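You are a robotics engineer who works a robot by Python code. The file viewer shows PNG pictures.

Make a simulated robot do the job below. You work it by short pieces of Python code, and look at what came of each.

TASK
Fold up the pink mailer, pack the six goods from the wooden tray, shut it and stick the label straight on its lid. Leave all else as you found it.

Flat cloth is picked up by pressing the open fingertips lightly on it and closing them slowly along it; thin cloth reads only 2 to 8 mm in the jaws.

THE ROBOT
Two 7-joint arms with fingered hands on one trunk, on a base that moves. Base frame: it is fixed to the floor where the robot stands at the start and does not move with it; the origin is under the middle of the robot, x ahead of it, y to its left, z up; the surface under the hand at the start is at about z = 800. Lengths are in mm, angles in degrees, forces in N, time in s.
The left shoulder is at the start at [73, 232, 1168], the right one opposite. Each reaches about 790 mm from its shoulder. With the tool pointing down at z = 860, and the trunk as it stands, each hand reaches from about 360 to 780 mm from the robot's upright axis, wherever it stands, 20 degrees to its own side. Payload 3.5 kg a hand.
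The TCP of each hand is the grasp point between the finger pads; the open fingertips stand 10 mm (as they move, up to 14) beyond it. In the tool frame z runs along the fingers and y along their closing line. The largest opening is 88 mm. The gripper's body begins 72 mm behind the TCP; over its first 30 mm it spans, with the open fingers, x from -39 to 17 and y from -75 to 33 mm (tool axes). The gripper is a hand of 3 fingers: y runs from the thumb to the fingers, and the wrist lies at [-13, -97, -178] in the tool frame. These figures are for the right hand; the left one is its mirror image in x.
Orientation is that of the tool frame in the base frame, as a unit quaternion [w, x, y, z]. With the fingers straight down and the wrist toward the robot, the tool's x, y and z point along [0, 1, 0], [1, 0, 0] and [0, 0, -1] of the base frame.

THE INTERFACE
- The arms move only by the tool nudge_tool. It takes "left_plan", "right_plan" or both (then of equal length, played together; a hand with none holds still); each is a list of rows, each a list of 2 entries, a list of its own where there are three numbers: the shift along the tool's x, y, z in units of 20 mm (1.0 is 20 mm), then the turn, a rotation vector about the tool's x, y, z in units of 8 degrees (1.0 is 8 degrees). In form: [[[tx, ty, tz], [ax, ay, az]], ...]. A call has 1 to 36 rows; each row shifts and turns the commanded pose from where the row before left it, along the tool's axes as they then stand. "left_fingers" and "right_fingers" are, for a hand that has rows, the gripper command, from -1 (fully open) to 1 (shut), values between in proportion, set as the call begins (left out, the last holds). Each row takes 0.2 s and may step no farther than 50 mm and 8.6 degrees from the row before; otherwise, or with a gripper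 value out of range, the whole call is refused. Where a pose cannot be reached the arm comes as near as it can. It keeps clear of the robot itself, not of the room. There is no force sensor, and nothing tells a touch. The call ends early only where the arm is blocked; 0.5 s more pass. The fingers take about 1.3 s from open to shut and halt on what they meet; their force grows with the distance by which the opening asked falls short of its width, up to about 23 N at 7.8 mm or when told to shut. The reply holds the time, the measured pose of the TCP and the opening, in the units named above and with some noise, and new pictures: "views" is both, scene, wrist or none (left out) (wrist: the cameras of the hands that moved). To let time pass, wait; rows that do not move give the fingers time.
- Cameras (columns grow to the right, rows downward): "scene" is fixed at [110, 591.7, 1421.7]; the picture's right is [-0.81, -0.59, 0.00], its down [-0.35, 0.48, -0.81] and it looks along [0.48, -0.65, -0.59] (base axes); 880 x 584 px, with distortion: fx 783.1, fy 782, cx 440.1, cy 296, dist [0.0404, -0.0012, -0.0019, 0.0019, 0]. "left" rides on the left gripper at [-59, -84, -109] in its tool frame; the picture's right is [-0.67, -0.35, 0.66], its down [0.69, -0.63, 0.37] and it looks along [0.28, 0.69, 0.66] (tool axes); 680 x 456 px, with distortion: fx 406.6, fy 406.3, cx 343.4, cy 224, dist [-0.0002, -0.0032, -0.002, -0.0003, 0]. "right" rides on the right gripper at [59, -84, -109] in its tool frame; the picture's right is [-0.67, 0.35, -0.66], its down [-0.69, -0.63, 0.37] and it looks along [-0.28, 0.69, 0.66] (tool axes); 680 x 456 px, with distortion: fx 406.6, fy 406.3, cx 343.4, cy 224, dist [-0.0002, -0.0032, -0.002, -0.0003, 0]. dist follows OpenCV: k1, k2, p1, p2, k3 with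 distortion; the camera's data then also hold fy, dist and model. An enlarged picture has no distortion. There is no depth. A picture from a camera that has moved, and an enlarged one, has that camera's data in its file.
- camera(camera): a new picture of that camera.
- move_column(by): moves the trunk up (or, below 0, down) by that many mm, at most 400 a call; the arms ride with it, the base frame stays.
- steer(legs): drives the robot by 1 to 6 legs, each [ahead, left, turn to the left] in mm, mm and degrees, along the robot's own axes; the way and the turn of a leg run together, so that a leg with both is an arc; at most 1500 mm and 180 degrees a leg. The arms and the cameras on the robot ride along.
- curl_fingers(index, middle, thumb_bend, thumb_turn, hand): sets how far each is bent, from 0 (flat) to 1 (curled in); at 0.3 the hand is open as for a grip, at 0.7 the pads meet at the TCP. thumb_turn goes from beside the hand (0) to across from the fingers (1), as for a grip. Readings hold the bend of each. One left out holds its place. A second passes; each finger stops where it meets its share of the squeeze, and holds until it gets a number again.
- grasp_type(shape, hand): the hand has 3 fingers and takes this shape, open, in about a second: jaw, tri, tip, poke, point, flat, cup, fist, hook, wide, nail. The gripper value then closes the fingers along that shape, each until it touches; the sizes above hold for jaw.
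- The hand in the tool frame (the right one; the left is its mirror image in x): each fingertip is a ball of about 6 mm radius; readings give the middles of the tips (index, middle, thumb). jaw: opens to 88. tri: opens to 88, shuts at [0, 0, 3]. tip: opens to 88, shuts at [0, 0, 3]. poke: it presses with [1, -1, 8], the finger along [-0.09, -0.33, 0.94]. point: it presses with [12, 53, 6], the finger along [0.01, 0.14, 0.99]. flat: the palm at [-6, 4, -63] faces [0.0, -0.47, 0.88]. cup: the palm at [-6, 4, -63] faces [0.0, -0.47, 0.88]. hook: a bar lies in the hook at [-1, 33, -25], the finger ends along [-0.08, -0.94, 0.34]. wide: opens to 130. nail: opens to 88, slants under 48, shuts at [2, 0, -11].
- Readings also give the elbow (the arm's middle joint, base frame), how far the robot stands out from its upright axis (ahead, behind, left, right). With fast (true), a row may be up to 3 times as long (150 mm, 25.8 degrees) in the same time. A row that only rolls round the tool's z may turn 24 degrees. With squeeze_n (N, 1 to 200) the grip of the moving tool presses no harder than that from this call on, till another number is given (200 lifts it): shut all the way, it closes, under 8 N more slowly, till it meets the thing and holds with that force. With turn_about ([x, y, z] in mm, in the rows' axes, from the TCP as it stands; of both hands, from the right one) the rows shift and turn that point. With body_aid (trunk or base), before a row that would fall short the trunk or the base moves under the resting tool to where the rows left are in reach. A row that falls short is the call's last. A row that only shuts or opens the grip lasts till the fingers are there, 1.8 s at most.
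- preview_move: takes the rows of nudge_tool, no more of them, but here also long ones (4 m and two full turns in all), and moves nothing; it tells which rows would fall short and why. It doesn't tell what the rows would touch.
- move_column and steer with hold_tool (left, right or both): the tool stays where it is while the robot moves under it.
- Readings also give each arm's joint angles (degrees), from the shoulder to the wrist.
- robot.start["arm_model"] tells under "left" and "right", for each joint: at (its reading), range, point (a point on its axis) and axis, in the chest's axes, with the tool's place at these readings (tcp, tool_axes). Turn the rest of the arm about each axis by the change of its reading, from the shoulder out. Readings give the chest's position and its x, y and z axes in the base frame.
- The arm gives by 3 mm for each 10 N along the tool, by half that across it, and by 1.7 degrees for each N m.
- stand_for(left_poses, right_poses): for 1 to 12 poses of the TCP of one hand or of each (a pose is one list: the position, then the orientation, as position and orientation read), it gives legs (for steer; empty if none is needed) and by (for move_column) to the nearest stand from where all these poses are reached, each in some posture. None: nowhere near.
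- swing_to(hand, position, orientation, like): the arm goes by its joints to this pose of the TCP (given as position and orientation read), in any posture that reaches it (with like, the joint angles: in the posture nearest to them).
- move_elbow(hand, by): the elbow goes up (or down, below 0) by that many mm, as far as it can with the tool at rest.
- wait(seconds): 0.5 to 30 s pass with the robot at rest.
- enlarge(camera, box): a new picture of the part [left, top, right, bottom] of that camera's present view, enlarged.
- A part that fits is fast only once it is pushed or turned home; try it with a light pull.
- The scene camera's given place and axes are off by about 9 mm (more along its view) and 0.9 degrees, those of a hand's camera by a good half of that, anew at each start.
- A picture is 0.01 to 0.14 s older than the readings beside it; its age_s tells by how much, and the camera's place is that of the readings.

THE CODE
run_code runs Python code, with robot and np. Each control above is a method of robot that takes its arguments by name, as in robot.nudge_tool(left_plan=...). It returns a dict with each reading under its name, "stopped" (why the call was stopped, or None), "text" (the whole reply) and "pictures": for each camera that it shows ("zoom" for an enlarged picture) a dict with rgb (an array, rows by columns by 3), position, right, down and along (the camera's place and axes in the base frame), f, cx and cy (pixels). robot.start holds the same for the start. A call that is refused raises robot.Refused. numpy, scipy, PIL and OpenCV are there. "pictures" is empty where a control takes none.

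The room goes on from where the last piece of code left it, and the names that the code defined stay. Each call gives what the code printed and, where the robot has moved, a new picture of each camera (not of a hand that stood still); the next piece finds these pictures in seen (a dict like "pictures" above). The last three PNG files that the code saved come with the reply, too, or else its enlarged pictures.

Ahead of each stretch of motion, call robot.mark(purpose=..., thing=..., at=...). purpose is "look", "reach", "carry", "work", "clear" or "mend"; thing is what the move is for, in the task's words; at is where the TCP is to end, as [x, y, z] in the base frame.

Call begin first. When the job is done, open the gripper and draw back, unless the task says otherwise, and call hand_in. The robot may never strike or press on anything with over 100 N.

Request:
begin()

```text
The code runs in /workdir/runs/start0.
time: 0.0
left_position: [463.2, -58.6, 1021.2]
left_orientation: [-0.001, 0.707, 0.707, 0.0]
left_finger_gap: 87.7
left_shape: jaw
left_bend: [0.3, 0.3, 0.3, 0.97]
left_fingertips: [[-4.8, 48.7, 2.3], [9.0, 49.6, 3.5], [0.4, -49.4, 1.2]]
left_joint angles: [116.8, 31.0, -88.6, 105.3, -138.4, 95.5, -105.6]
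left_elbow: [359.9, 234.9, 1271.9]
right_position: [374.1, -375.0, 1024.6]
right_orientation: [0.0, 0.708, 0.707, 0.001]
right_finger_gap: 87.6
right_shape: jaw
right_bend: [0.3, 0.3, 0.3, 0.97]
right_fingertips: [[5.1, 48.8, 2.0], [-8.8, 50.0, 2.7], [0.0, -50.3, 0.1]]
right_joint angles: [21.9, 144.5, -32.3, 137.5, 93.2, -18.4, 55.8]
right_elbow: [49.2, -428.5, 1382.4]
trunk travel left (down, up): [-225.0, 230.0]
robot x, y, heading: [2.1, -0.1, 0.1]
stands out: [528.0, 230.0, 307.0, 502.0]
chest position: [14.6, -2.3, 1148.0]
chest axes: [[0.9898, 0.0002, -0.1422], [0.0, 1.0, 0.0014], [0.1422, -0.0014, 0.9898]]
at 0 s; pictures: scene, right, left
```

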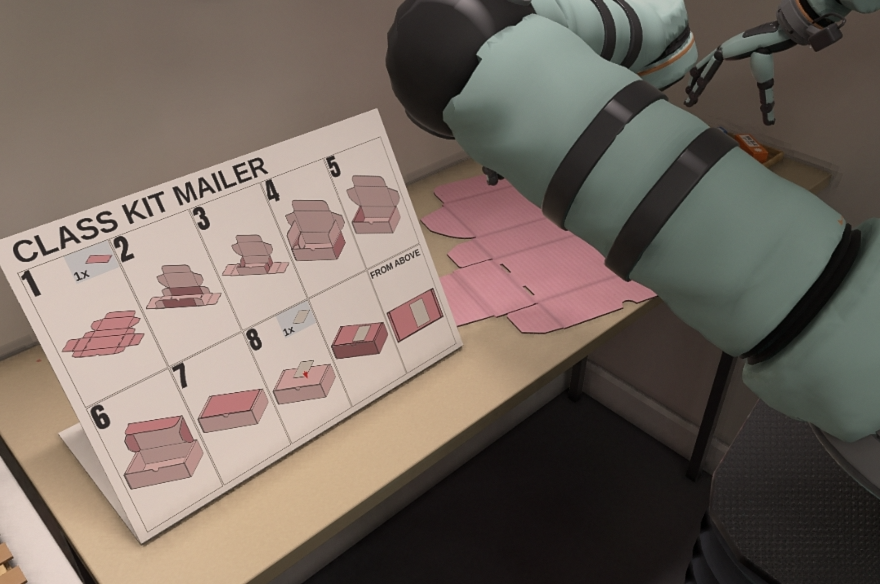

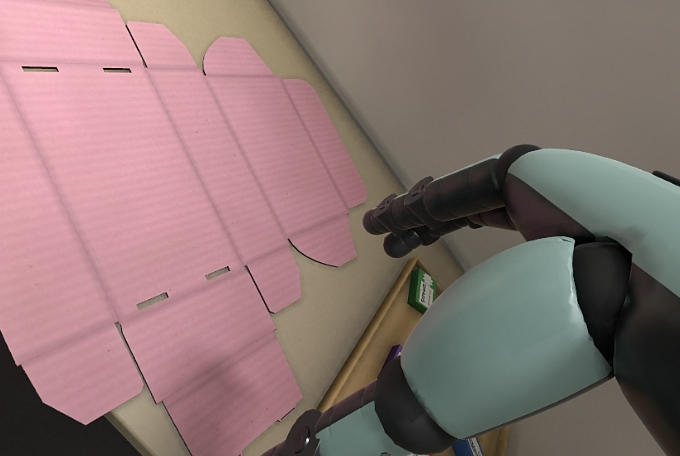

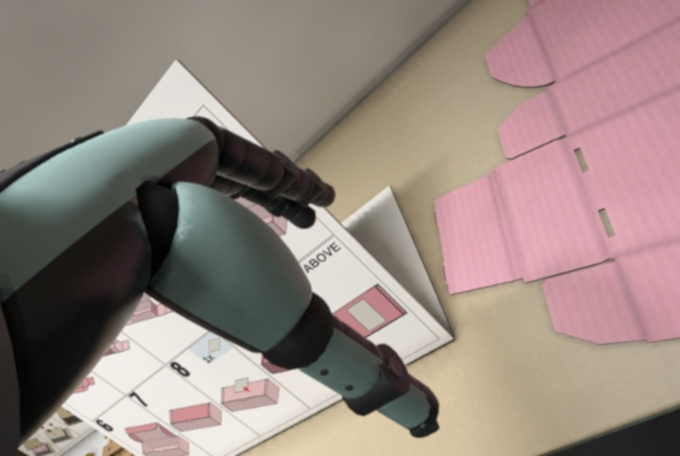

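```python
import json
print(robot.start.keys())
print(robot.start["arm_model"])
for k,v in robot.start["pictures"].items():
    print(k,{a:(b if a!='rgb' else b.shape) for a,b in v.items()})
from PIL import Image
r=robot.enlarge(camera="scene",box=[0,160,260,420]); Image.fromarray(r["pictures"]["zoom"]["rgb"]).save("a.png")
r=robot.enlarge(camera="scene",box=[220,140,470,390]); Image.fromarray(r["pictures"]["zoom"]["rgb"]).save("b.png")
r=robot.enlarge(camera="scene",box=[90,290,350,550]); Image.fromarray(r["pictures"]["zoom"]["rgb"]).save("c.png")
print(r["text"])
```

```text
dict_keys(['stopped', 'text', 'time', 'left_position', 'left_orientation', 'left_finger_gap', 'left_shape', 'left_bend', 'left_fingertips', 'left_joint angles', 'left_elbow', 'right_position', 'right_orientation', 'right_finger_gap', 'right_shape', 'right_bend', 'right_fingertips', 'right_joint angles', 'right_elbow', 'trunk travel left (down, up)', 'robot x, y, heading', 'stands out', 'chest position', 'chest axes', 'pictures', 'arm_model'])
{'left': {'at': [116.78, 31.05, -88.57, 105.27, -138.36, 95.5, -105.57], 'range': [[-66.0, 170.0], [-23.0, 147.0], [-147.0, 147.0], [2.0, 144.0], [-164.0, 164.0], [-164.0, 164.0], [-172.0, 172.0]], 'point': [[37.0, 174.6, 0.7], [54.7, 233.5, 28.2], [132.9, 242.5, 72.5], [321.2, 235.7, 171.3], [343.9, 143.5, 157.8], [337.7, -42.7, 102.5], [376.8, -42.8, 63.9]], 'axis': [[0.0006, -0.9557, -0.2942], [-0.4527, -0.2626, 0.8521], [-0.8655, -0.1001, -0.4907], [0.4579, 0.2386, -0.8564], [0.0323, 0.9582, 0.2842], [0.2309, 0.2341, 0.9444], [-0.7111, 0.0015, 0.7031]], 'slides': [False, False, False, False, False, False, False], 'tcp': [459.3, -55.8, -59.4], 'tool_axes': [[0.0003, 1.0, -0.0019], [0.9895, 0.0, 0.1448], [0.1448, -0.0019, -0.9895]]}, 'right': {'at': [21.92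, 144.5, -32.29, 137.54, 93.19, -18.45, 55.83], 'range': [[-66.0, 170.0], [-23.0, 147.0], [-147.0, 147.0], [2.0, 144.0], [-164.0, 164.0], [-164.0, 164.0], [-172.0, 172.0]], 'point': [[36.9, -171.4, 1.1], [44.4, -238.4, 2.6], [23.7, -291.9, 72.4], [2.8, -426.4, 235.9], [92.1, -425.6, 200.8], [248.5, -384.3, 93.1], [287.6, -384.4, 54.4]], 'axis': [[-0.0009, -0.9549, 0.2968], [-0.9268, -0.1106, -0.3588], [-0.2283, -0.5925, 0.7725], [0.2432, 0.7336, 0.6346], [0.8049, 0.2125, -0.5541], [0.8589, -0.4872, 0.1581], [0.7108, -0.0018, -0.7034]], 'slides': [False, False, False, False, False, False, False], 'tcp': [370.1, -372.0, -68.9], 'tool_axes': [[0.0013, 1.0, -0.0013], [0.9895, -0.0011, 0.1444], [0.1443, -0.0015, -0.9895]]}}
scene {'position': array([ 110. ,  591.7, 1421.7]), 'right': array([-0.8058, -0.5921,  0.    ]), 'down': array([-0.3512,  0.478 , -0.8051]), 'along': array([ 0.4767, -0.6488, -0.5931]), 'f': 783.1, 'cx': 440.1, 'cy': 296.0, 'fy': 782.0, 'dist': array([ 0.0404, -0.0012, -0.0019,  0.0019,  0.    ]), 'model': 'radial', 'age_s': 0.036, 'rgb': (584, 880, 3)}
right {'position': array([ 291.5, -316.2, 1133.4]), 'right': array([ 0.3487, -0.6716,  0.6536]), 'down': array([-0.6311, -0.6839, -0.3661]), 'along': array([ 0.6929, -0.2849, -0.6624]), 'f': 406.6, 'cx': 343.4, 'cy': 224.0, 'fy': 406.3, 'dist': array([-0.0002, -0.0032, -0.002 , -0.0003,  0.    ]), 'model': 'radial', 'age_s': 0.034, 'rgb': (456, 680, 3)}
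left {'position': array([ 380.6, -118. , 1131.2]), 'right': array([-0.3486, -0.6686, -0.6568]), 'down': array([-0.6291,  0.6864, -0.3647]), 'along': array([ 0.6947,  0.286 , -0.6599]), 'f': 406.6, 'cx': 343.4, 'cy': 224.0, 'fy': 406.3, 'dist': array([-0.0002, -0.0032, -0.002 , -0.0003,  0.    ]), 'model': 'radial', 'age_s': 0.03, 'rgb': (456, 680, 3)}
2.23 times; it has an f, cx and cy of its own
at 0 s; pictures: a.png, b.png, c.png
```

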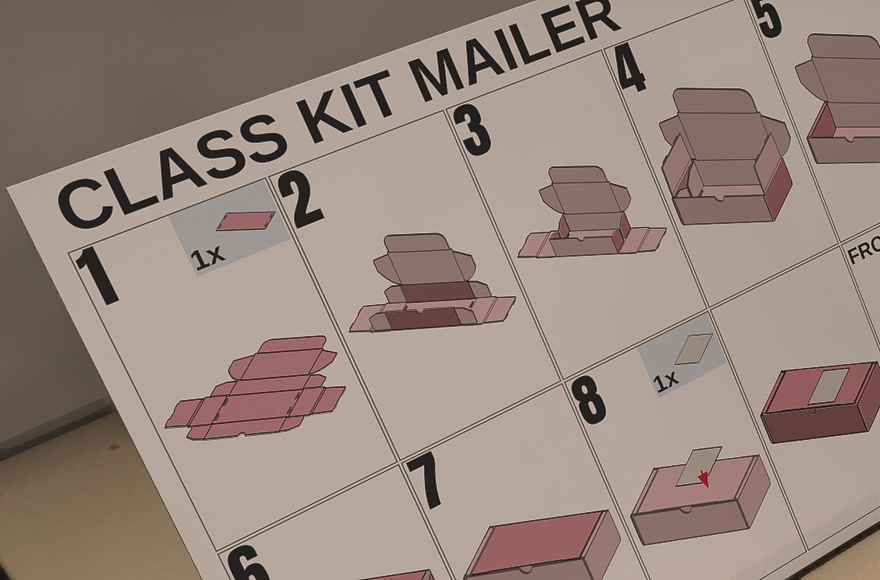

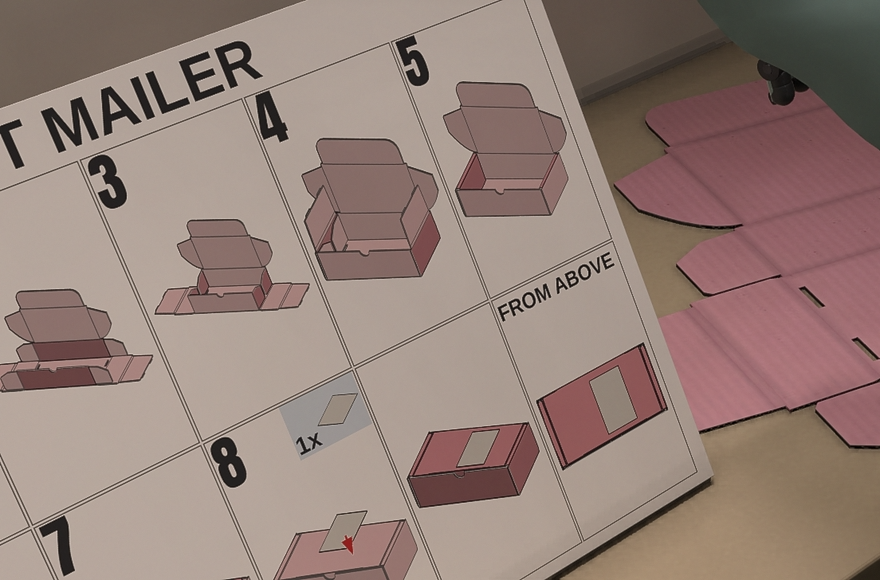

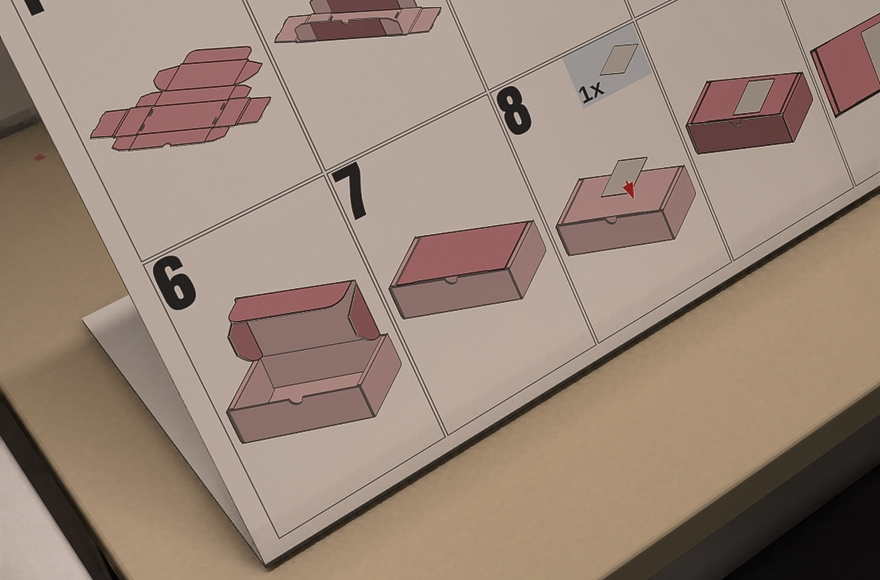

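```python
def zoom(cam,box,name):
    r=robot.enlarge(camera=cam,box=box); p=r["pictures"]["zoom"]; Image.fromarray(p["rgb"]).save(name); return p
def zz(cam,boxes,name,cols=2):
    ims=[robot.enlarge(camera=cam,box=b)["pictures"]["zoom"]["rgb"] for b in boxes]
    h=max(i.shape[0] for i in ims); w=max(i.shape[1] for i in ims)
    rows=(len(ims)+cols-1)//cols
    o=np.zeros((h*rows,w*cols,3),np.uint8)
    for k,i in enumerate(ims): o[(k//cols)*h:(k//cols)*h+i.shape[0],(k%cols)*w:(k%cols)*w+i.shape[1]]=i
    Image.fromarray(o).save(name)
zz("scene",[[50,295,160,368],[130,250,240,323],[200,220,310,293],[265,193,375,266]],"a.png")
zz("scene",[[320,168,430,241],[105,412,220,492],[180,375,290,448],[250,345,360,418]],"b.png")
zz("scene",[[305,303,415,376],[360,280,470,353],[690,100,840,200],[410,170,660,340]],"c.png")
```

```text
at 0 s; pictures: a.png, b.png, c.png
```

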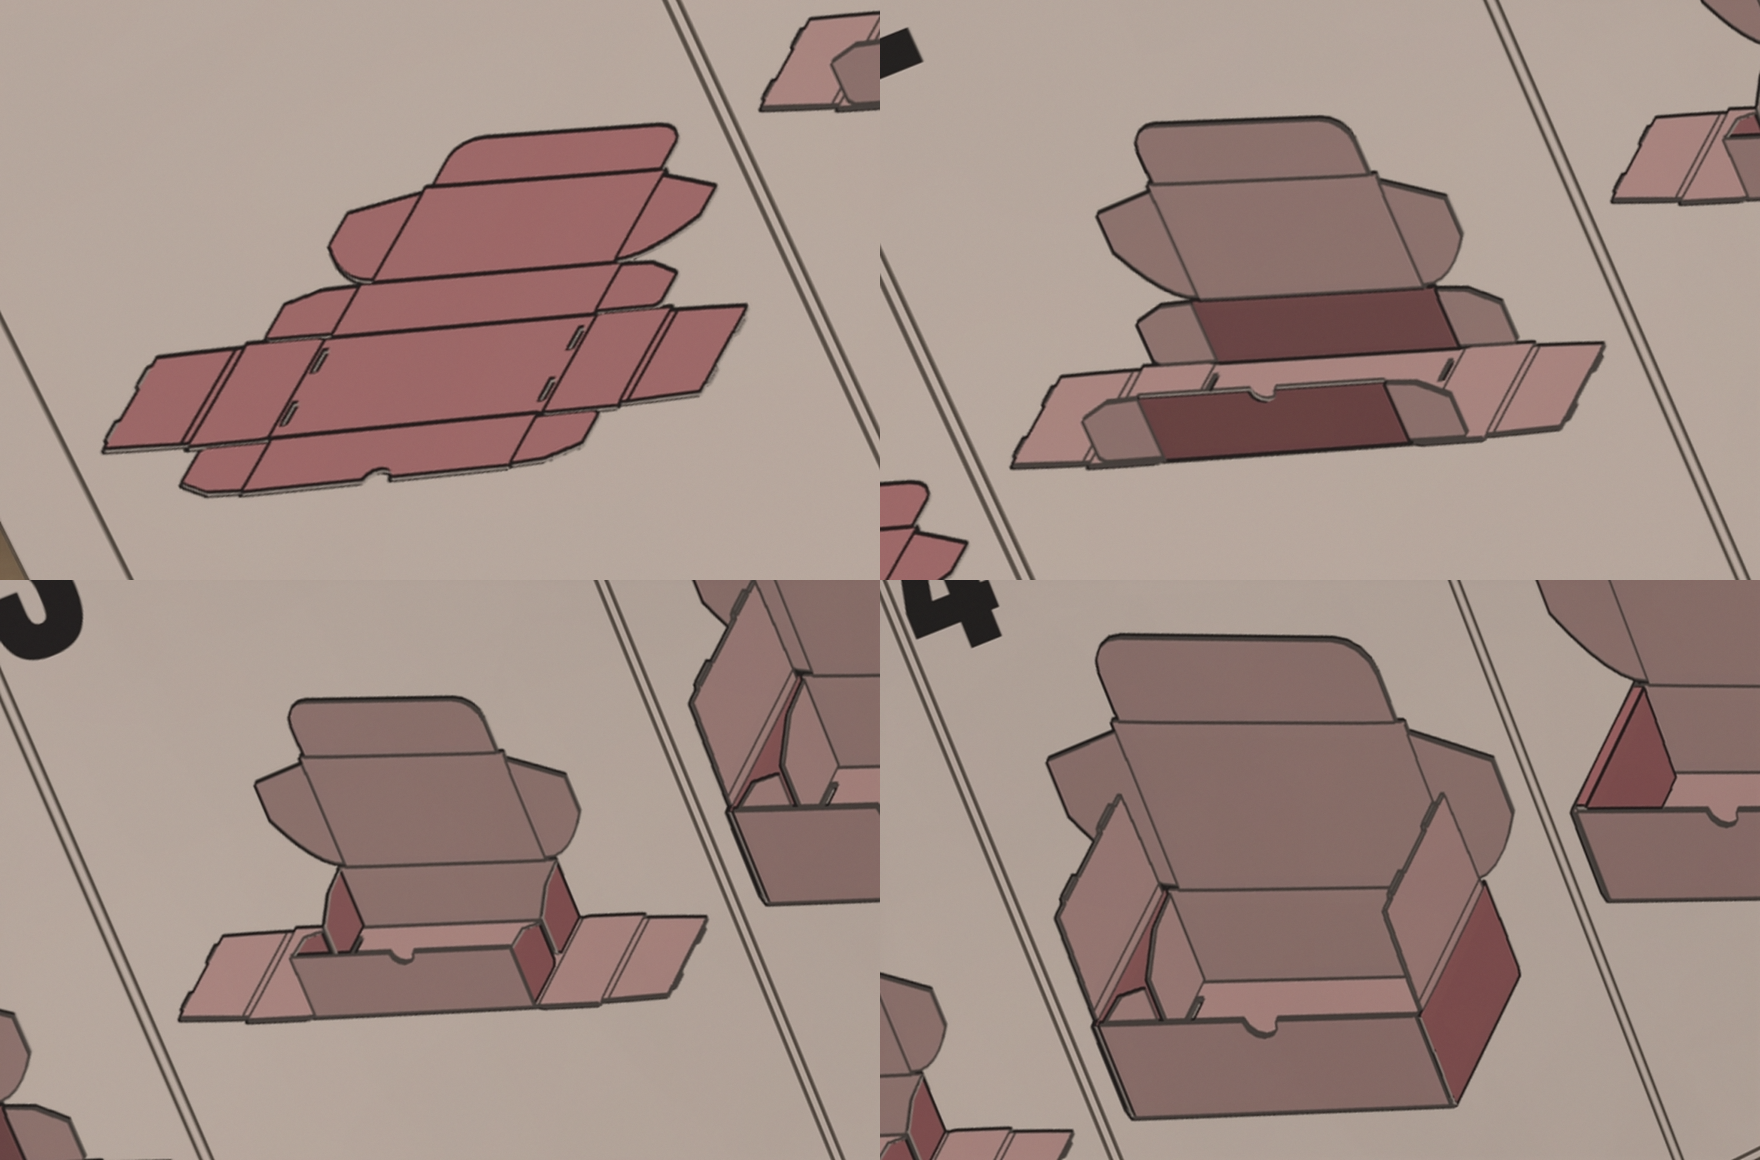

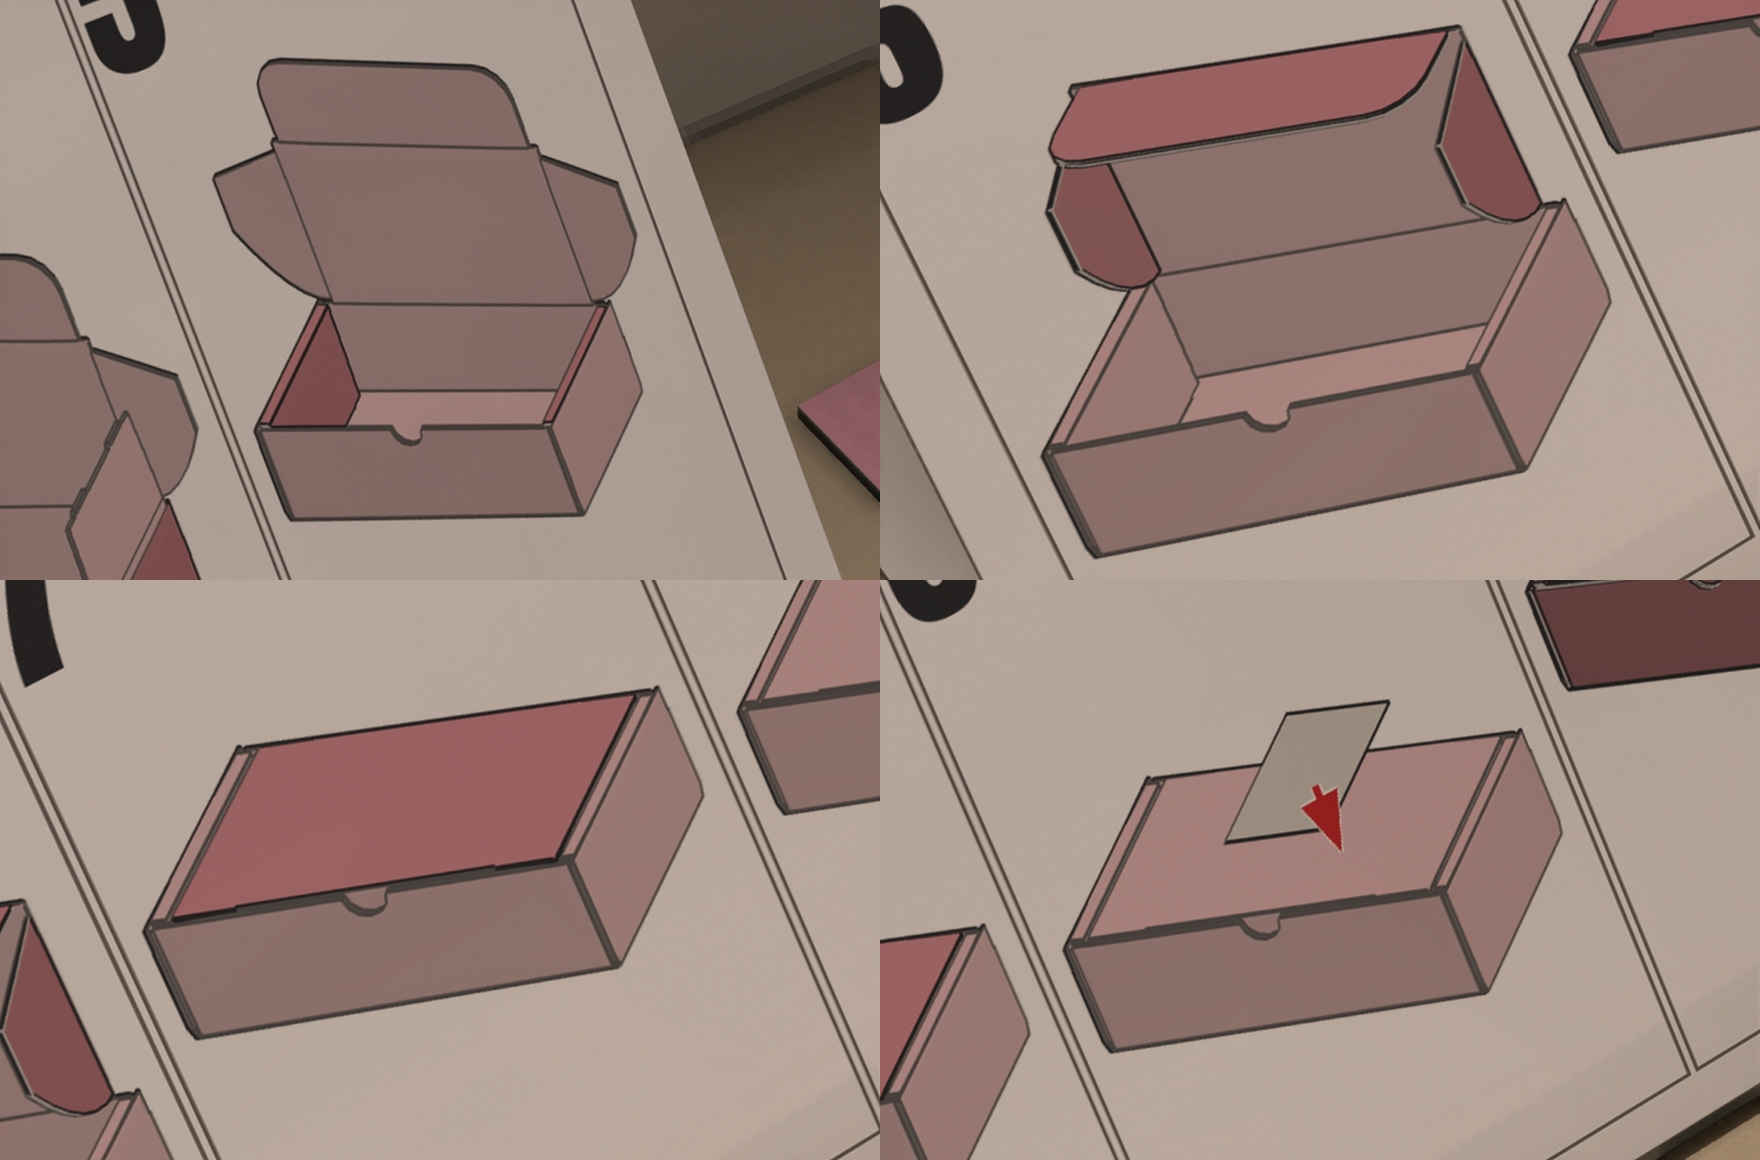

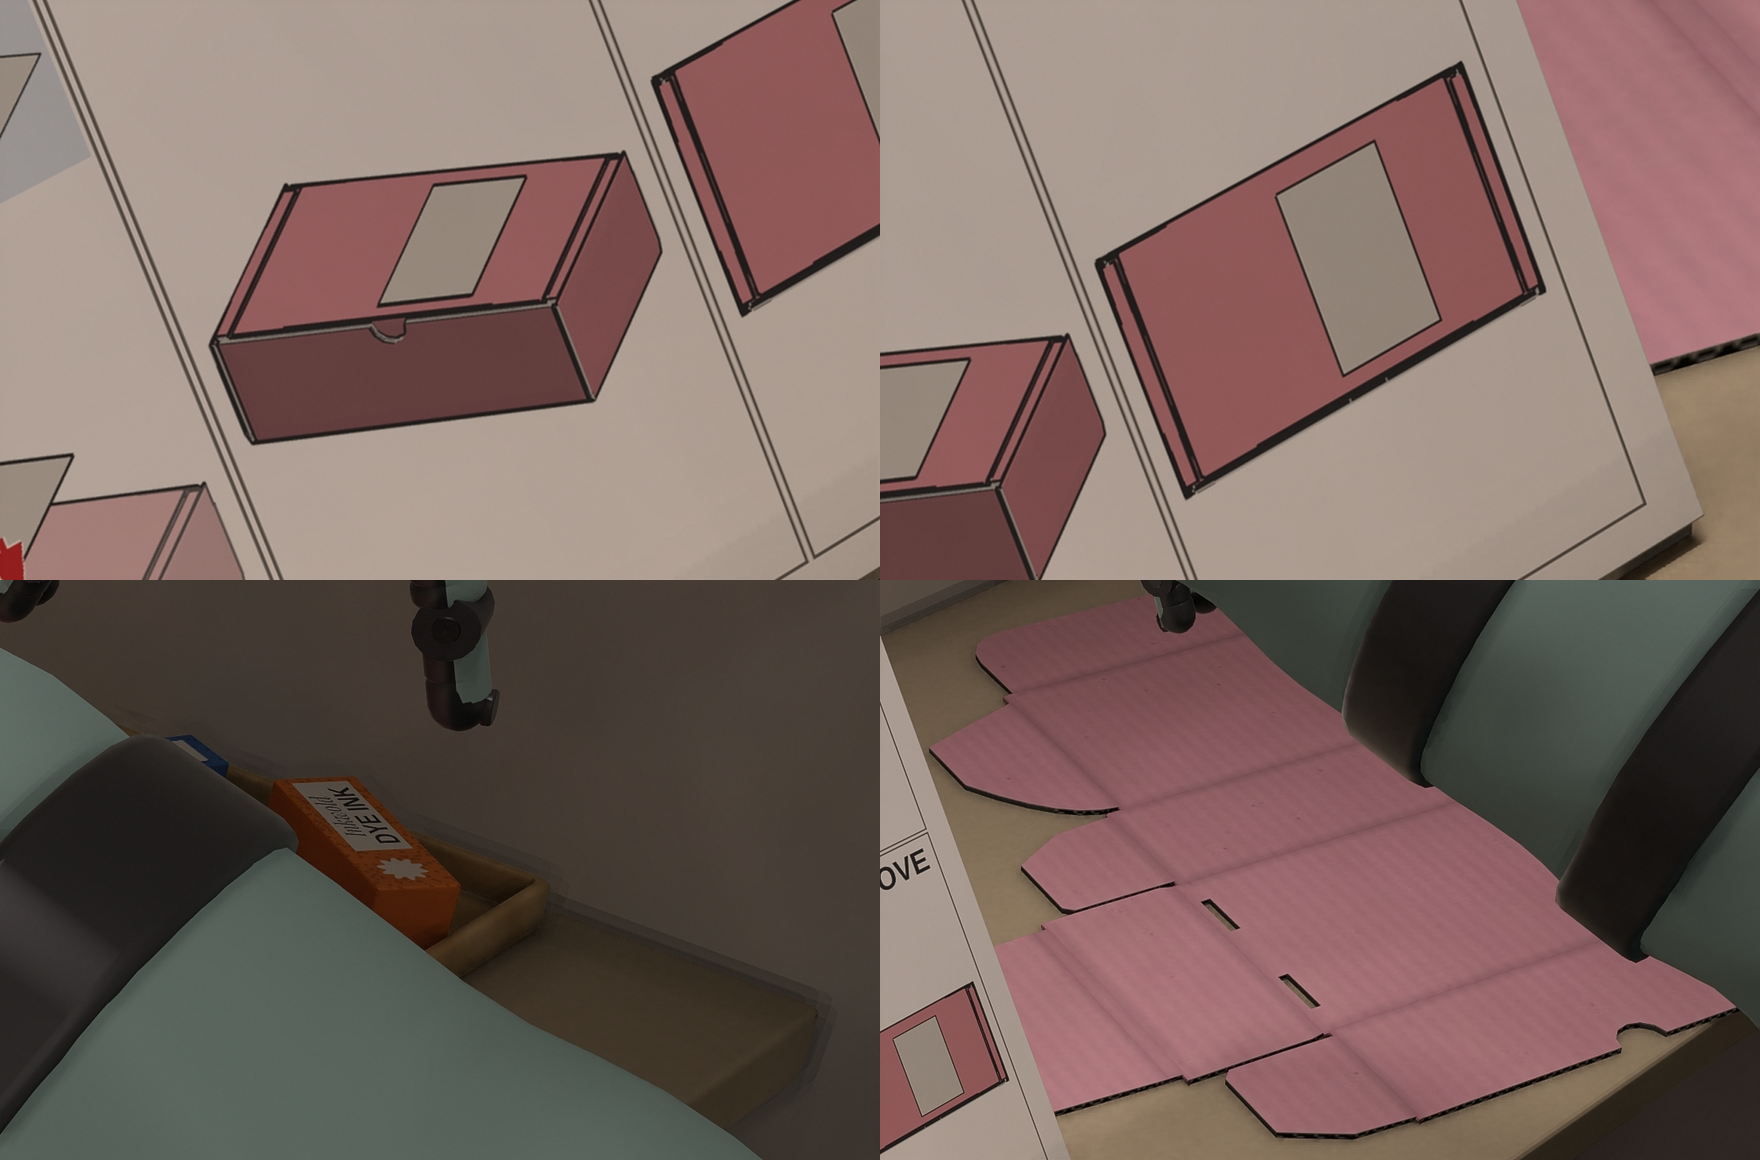

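```python
import cv2
from scipy.spatial.transform import Rotation as Rot
def proj(p,P):
    P=np.asarray(P,float); d=P-p['position']
    z=d@p['along']; x=(d@p['right'])/z; y=(d@p['down'])/z
    if p.get('dist') is not None:
        k1,k2,p1,p2,k3=p['dist']; r2=x*x+y*y; s=1+k1*r2+k2*r2**2+k3*r2**3
        x,y=x*s+2*p1*x*y+p2*(r2+2*x*x), y*s+p1*(r2+2*y*y)+2*p2*x*y
    u=p['f']*x+p['cx']; v=p.get('fy',p['f'])*y+p['cy']
    u=np.where(z>1,u,-1e4)
    return np.stack([u,v],-1)
def ray(p,uv):
    K=np.array([[p['f'],0,p['cx']],[0,p.get('fy',p['f']),p['cy']],[0,0,1]],float)
    d=p.get('dist'); d=np.zeros(5) if d is None else np.array(d,float)
    x,y=cv2.undistortPoints(np.array([[uv]],float),K,d)[0,0]
    r=x*p['right']+y*p['down']+p['along']; return r/np.linalg.norm(r)
def onz(p,uv,z=800):
    r=ray(p,uv); return p['position']+r*(z-p['position'][2])/r[2]
def tri(obs):
    A=np.zeros((3,3));b=np.zeros(3)
    for p,uv in obs:
        r=ray(p,uv);M=np.eye(3)-np.outer(r,r);A+=M;b+=M@p['position']
    X=np.linalg.solve(A,b)
    return X,[float(np.linalg.norm(np.cross(X-p['position'],ray(p,uv)))) for p,uv in obs]
def top(p,xr,yr,z=803,s=2,grid=50):
    xs=np.arange(xr[1],xr[0],-1/s); ys=np.arange(yr[1],yr[0],-1/s)
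    X,Y=np.meshgrid(xs,ys,indexing='ij')
    uv=proj(p,np.stack([X,Y,np.full_like(X,z)],-1)).astype(np.float32)
    im=cv2.remap(p['rgb'],uv[...,0],uv[...,1],cv2.INTER_CUBIC).copy()
    if grid:
        ov=im.copy()
        for x in range(int(np.ceil(xr[0]/grid)*grid),int(xr[1])+1,grid):
            r=int(round((xr[1]-x)*s)); cv2.line(ov,(0,r),(im.shape[1],r),(0,255,255),1); cv2.putText(im,str(x),(2,r-2),0,0.4,(255,255,0),1);cv2.putText(ov,str(x),(2,r-2),0,0.4,(255,255,0),1)
        for y in range(int(np.ceil(yr[0]/grid)*grid),int(yr[1])+1,grid):
            c=int(round((yr[1]-y)*s)); cv2.line(ov,(c,0),(c,im.shape[0]),(0,255,255),1); cv2.putText(im,str(y),(c+2,12),0,0.4,(255,255,0),1);cv2.putText(ov,str(y),(c+2,12),0,0.4,(255,255,0),1)
        im=cv2.addWeighted(im,0.75,ov,0.25,0)
    return im
def sv(im,n): Image.fromarray(im).save(n)
S0=robot.start['pictures']
for n,k in zip("abc",["scene","right","left"]):
    sv(top(S0[k],(250,850),(-750,200),s=1.6),n+".png")
```

```text
at 0 s; pictures: a.png, b.png, c.png
```

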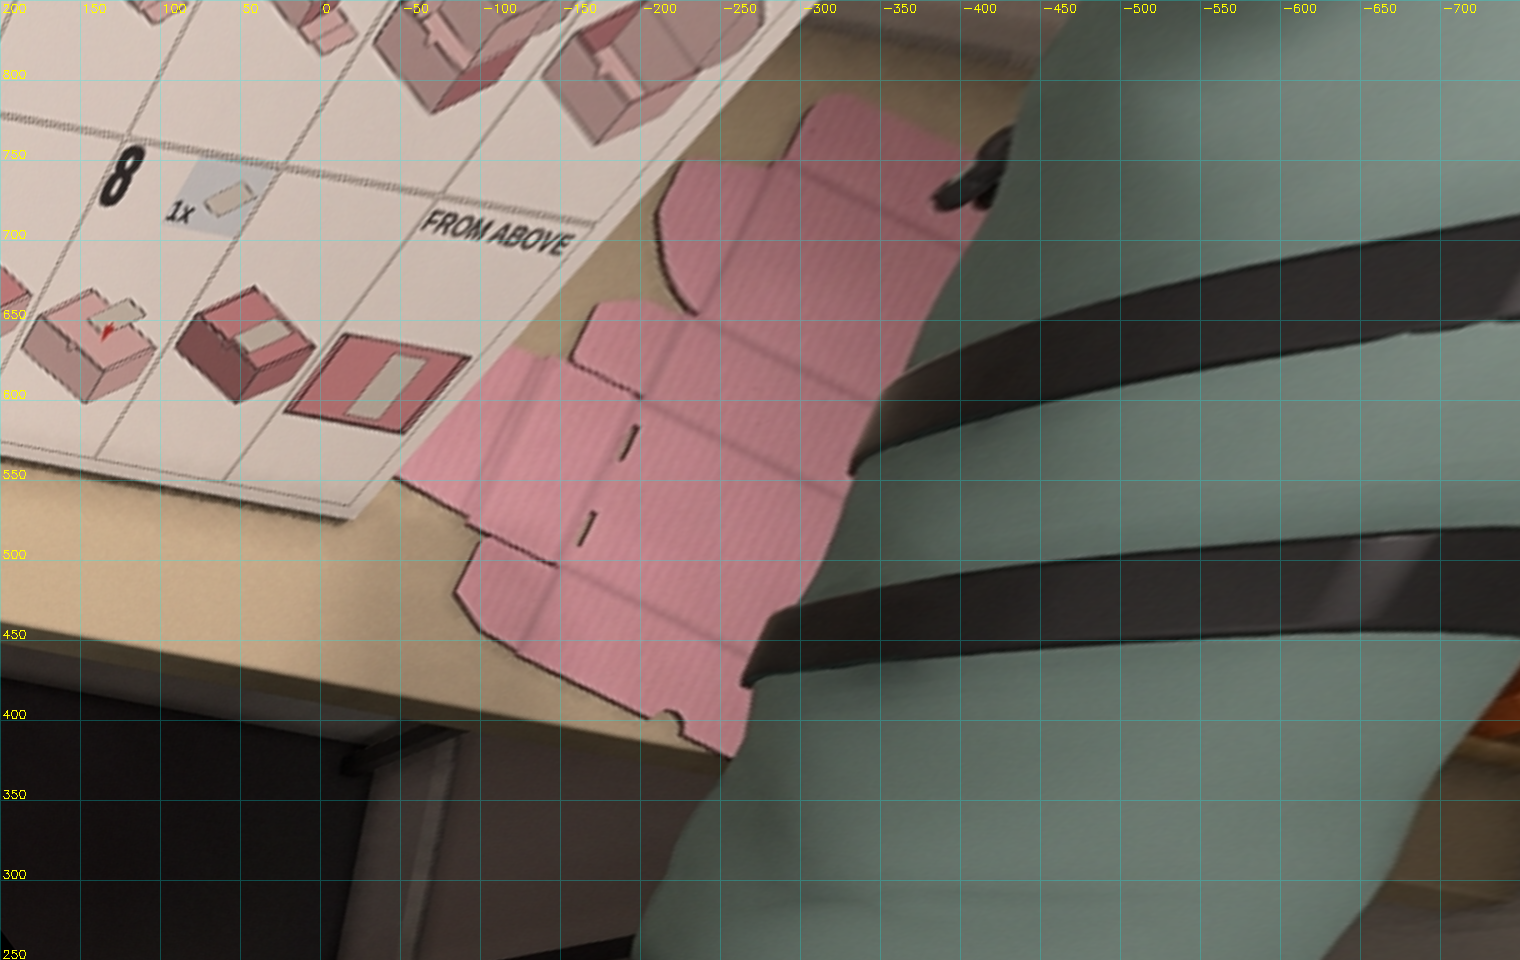

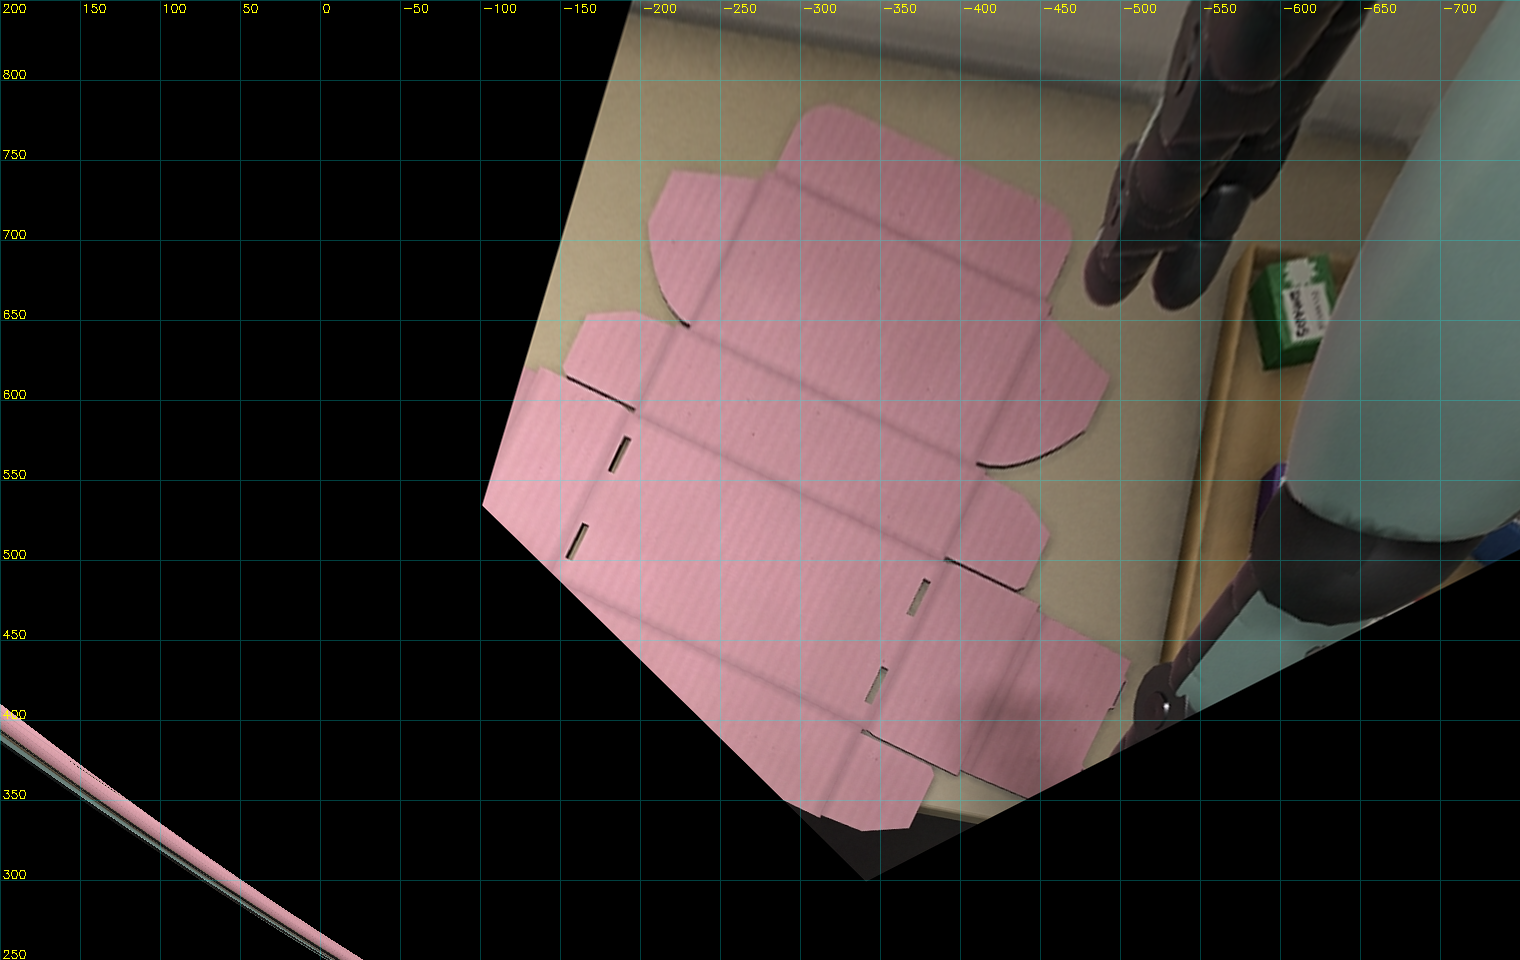

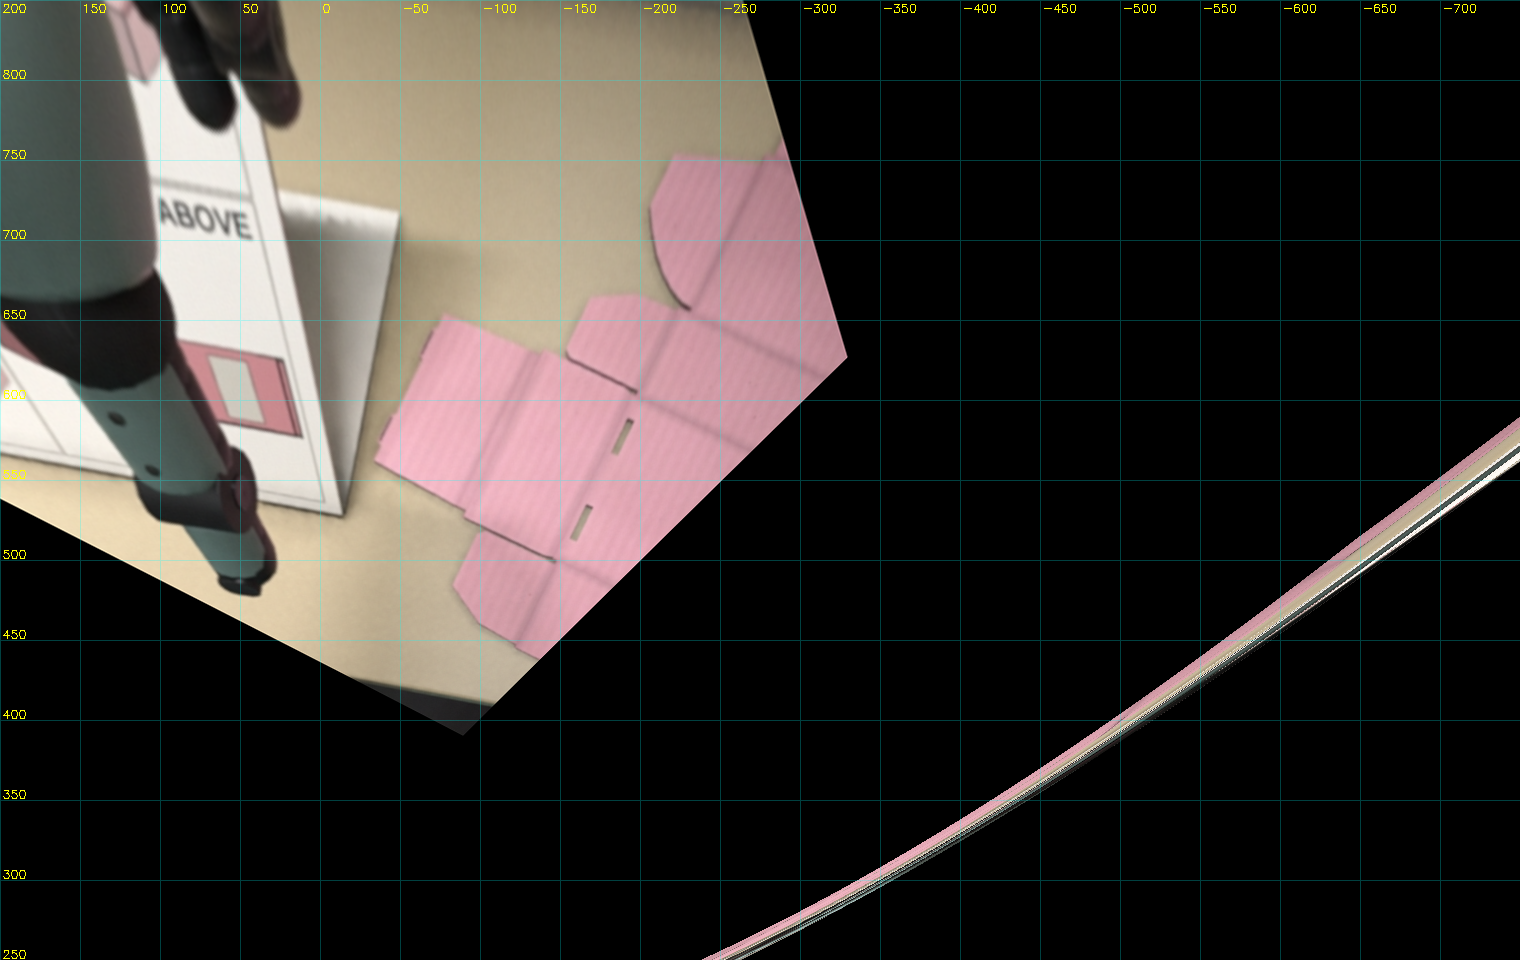

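```python
def hires(cam,n=2):
    # mosaic of enlarged pictures, returned as a list
    W,H=(880,584) if cam=='scene' else (680,456)
    out=[]
    for i in range(n):
        for j in range(n):
            out.append(robot.enlarge(camera=cam,box=[int(W*j/n),int(H*i/n),int(W*(j+1)/n),int(H*(i+1)/n)])["pictures"]["zoom"])
    return out
HR0={c:hires(c,2) for c in ['right','left']}
print({a:(b if a!='rgb' else b.shape) for a,b in HR0['right'][0].items()})
def topf(ps,O,th,ur,vr,z=803,s=3,grid=20):
    if isinstance(ps,dict): ps=[ps]
    c,sn=np.cos(np.radians(th)),np.sin(np.radians(th))
    us=np.arange(ur[1],ur[0],-1/s); vs=np.arange(vr[1],vr[0],-1/s)
    U,V=np.meshgrid(us,vs,indexing='ij')
    P=np.stack([O[0]+c*U-sn*V,O[1]+sn*U+c*V,np.full_like(U,z)],-1)
    im=np.zeros(U.shape+(3,),np.uint8)
    for p in ps:
        uv=proj(p,P).astype(np.float32); h,w=p['rgb'].shape[:2]
        d=P-p['position']; cosang=(d@p['along'])/np.linalg.norm(d,axis=-1)
        m=(uv[...,0]>=-0.5)&(uv[...,0]<=w-0.5)&(uv[...,1]>=-.5)&(uv[...,1]<=h-.5)&(cosang>0.6)
        t=cv2.remap(p['rgb'],uv[...,0],uv[...,1],cv2.INTER_CUBIC,borderMode=cv2.BORDER_REPLICATE); im[m]=t[m]
    if grid:
        ov=im.copy()
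        for x in range(int(np.ceil(ur[0]/grid)*grid),int(ur[1])+1,grid):
            r=int(round((ur[1]-x)*s)); cv2.line(ov,(0,r),(im.shape[1],r),(0,255,255),1)
            for o in(im,ov): cv2.putText(o,str(x),(2,r-2),0,0.4,(255,255,0),1)
        for y in range(int(np.ceil(vr[0]/grid)*grid),int(vr[1])+1,grid):
            cc=int(round((vr[1]-y)*s)); cv2.line(ov,(cc,0),(cc,im.shape[0]),(0,255,255),1)
            for o in(im,ov): cv2.putText(o,str(y),(cc+2,12),0,0.4,(255,255,0),1)
        im=cv2.addWeighted(im,0.8,ov,0.2,0)
    return im
sv(topf(HR0['right'],(494,-267),-25.5,(-140,300),(-260,260)),"a.png")
sv(topf(HR0['left'],(503,-268),-25.5,(-140,300),(-260,260)),"b.png")
zz("right",[[340,230,560,380],[380,310,600,456],[230,330,420,456]],"c.png")
```

```text
{'position': array([ 291.5, -316.2, 1133.4]), 'right': array([ 0.3487, -0.6716,  0.6536]), 'down': array([-0.6311, -0.6839, -0.3661]), 'along': array([ 0.6929, -0.2849, -0.6624]), 'f': 812.1, 'cx': 686.6, 'cy': 446.3, 'age_s': 0.034, 'rgb': (455, 680, 3)}
at 0 s; pictures: a.png, b.png, c.png
```

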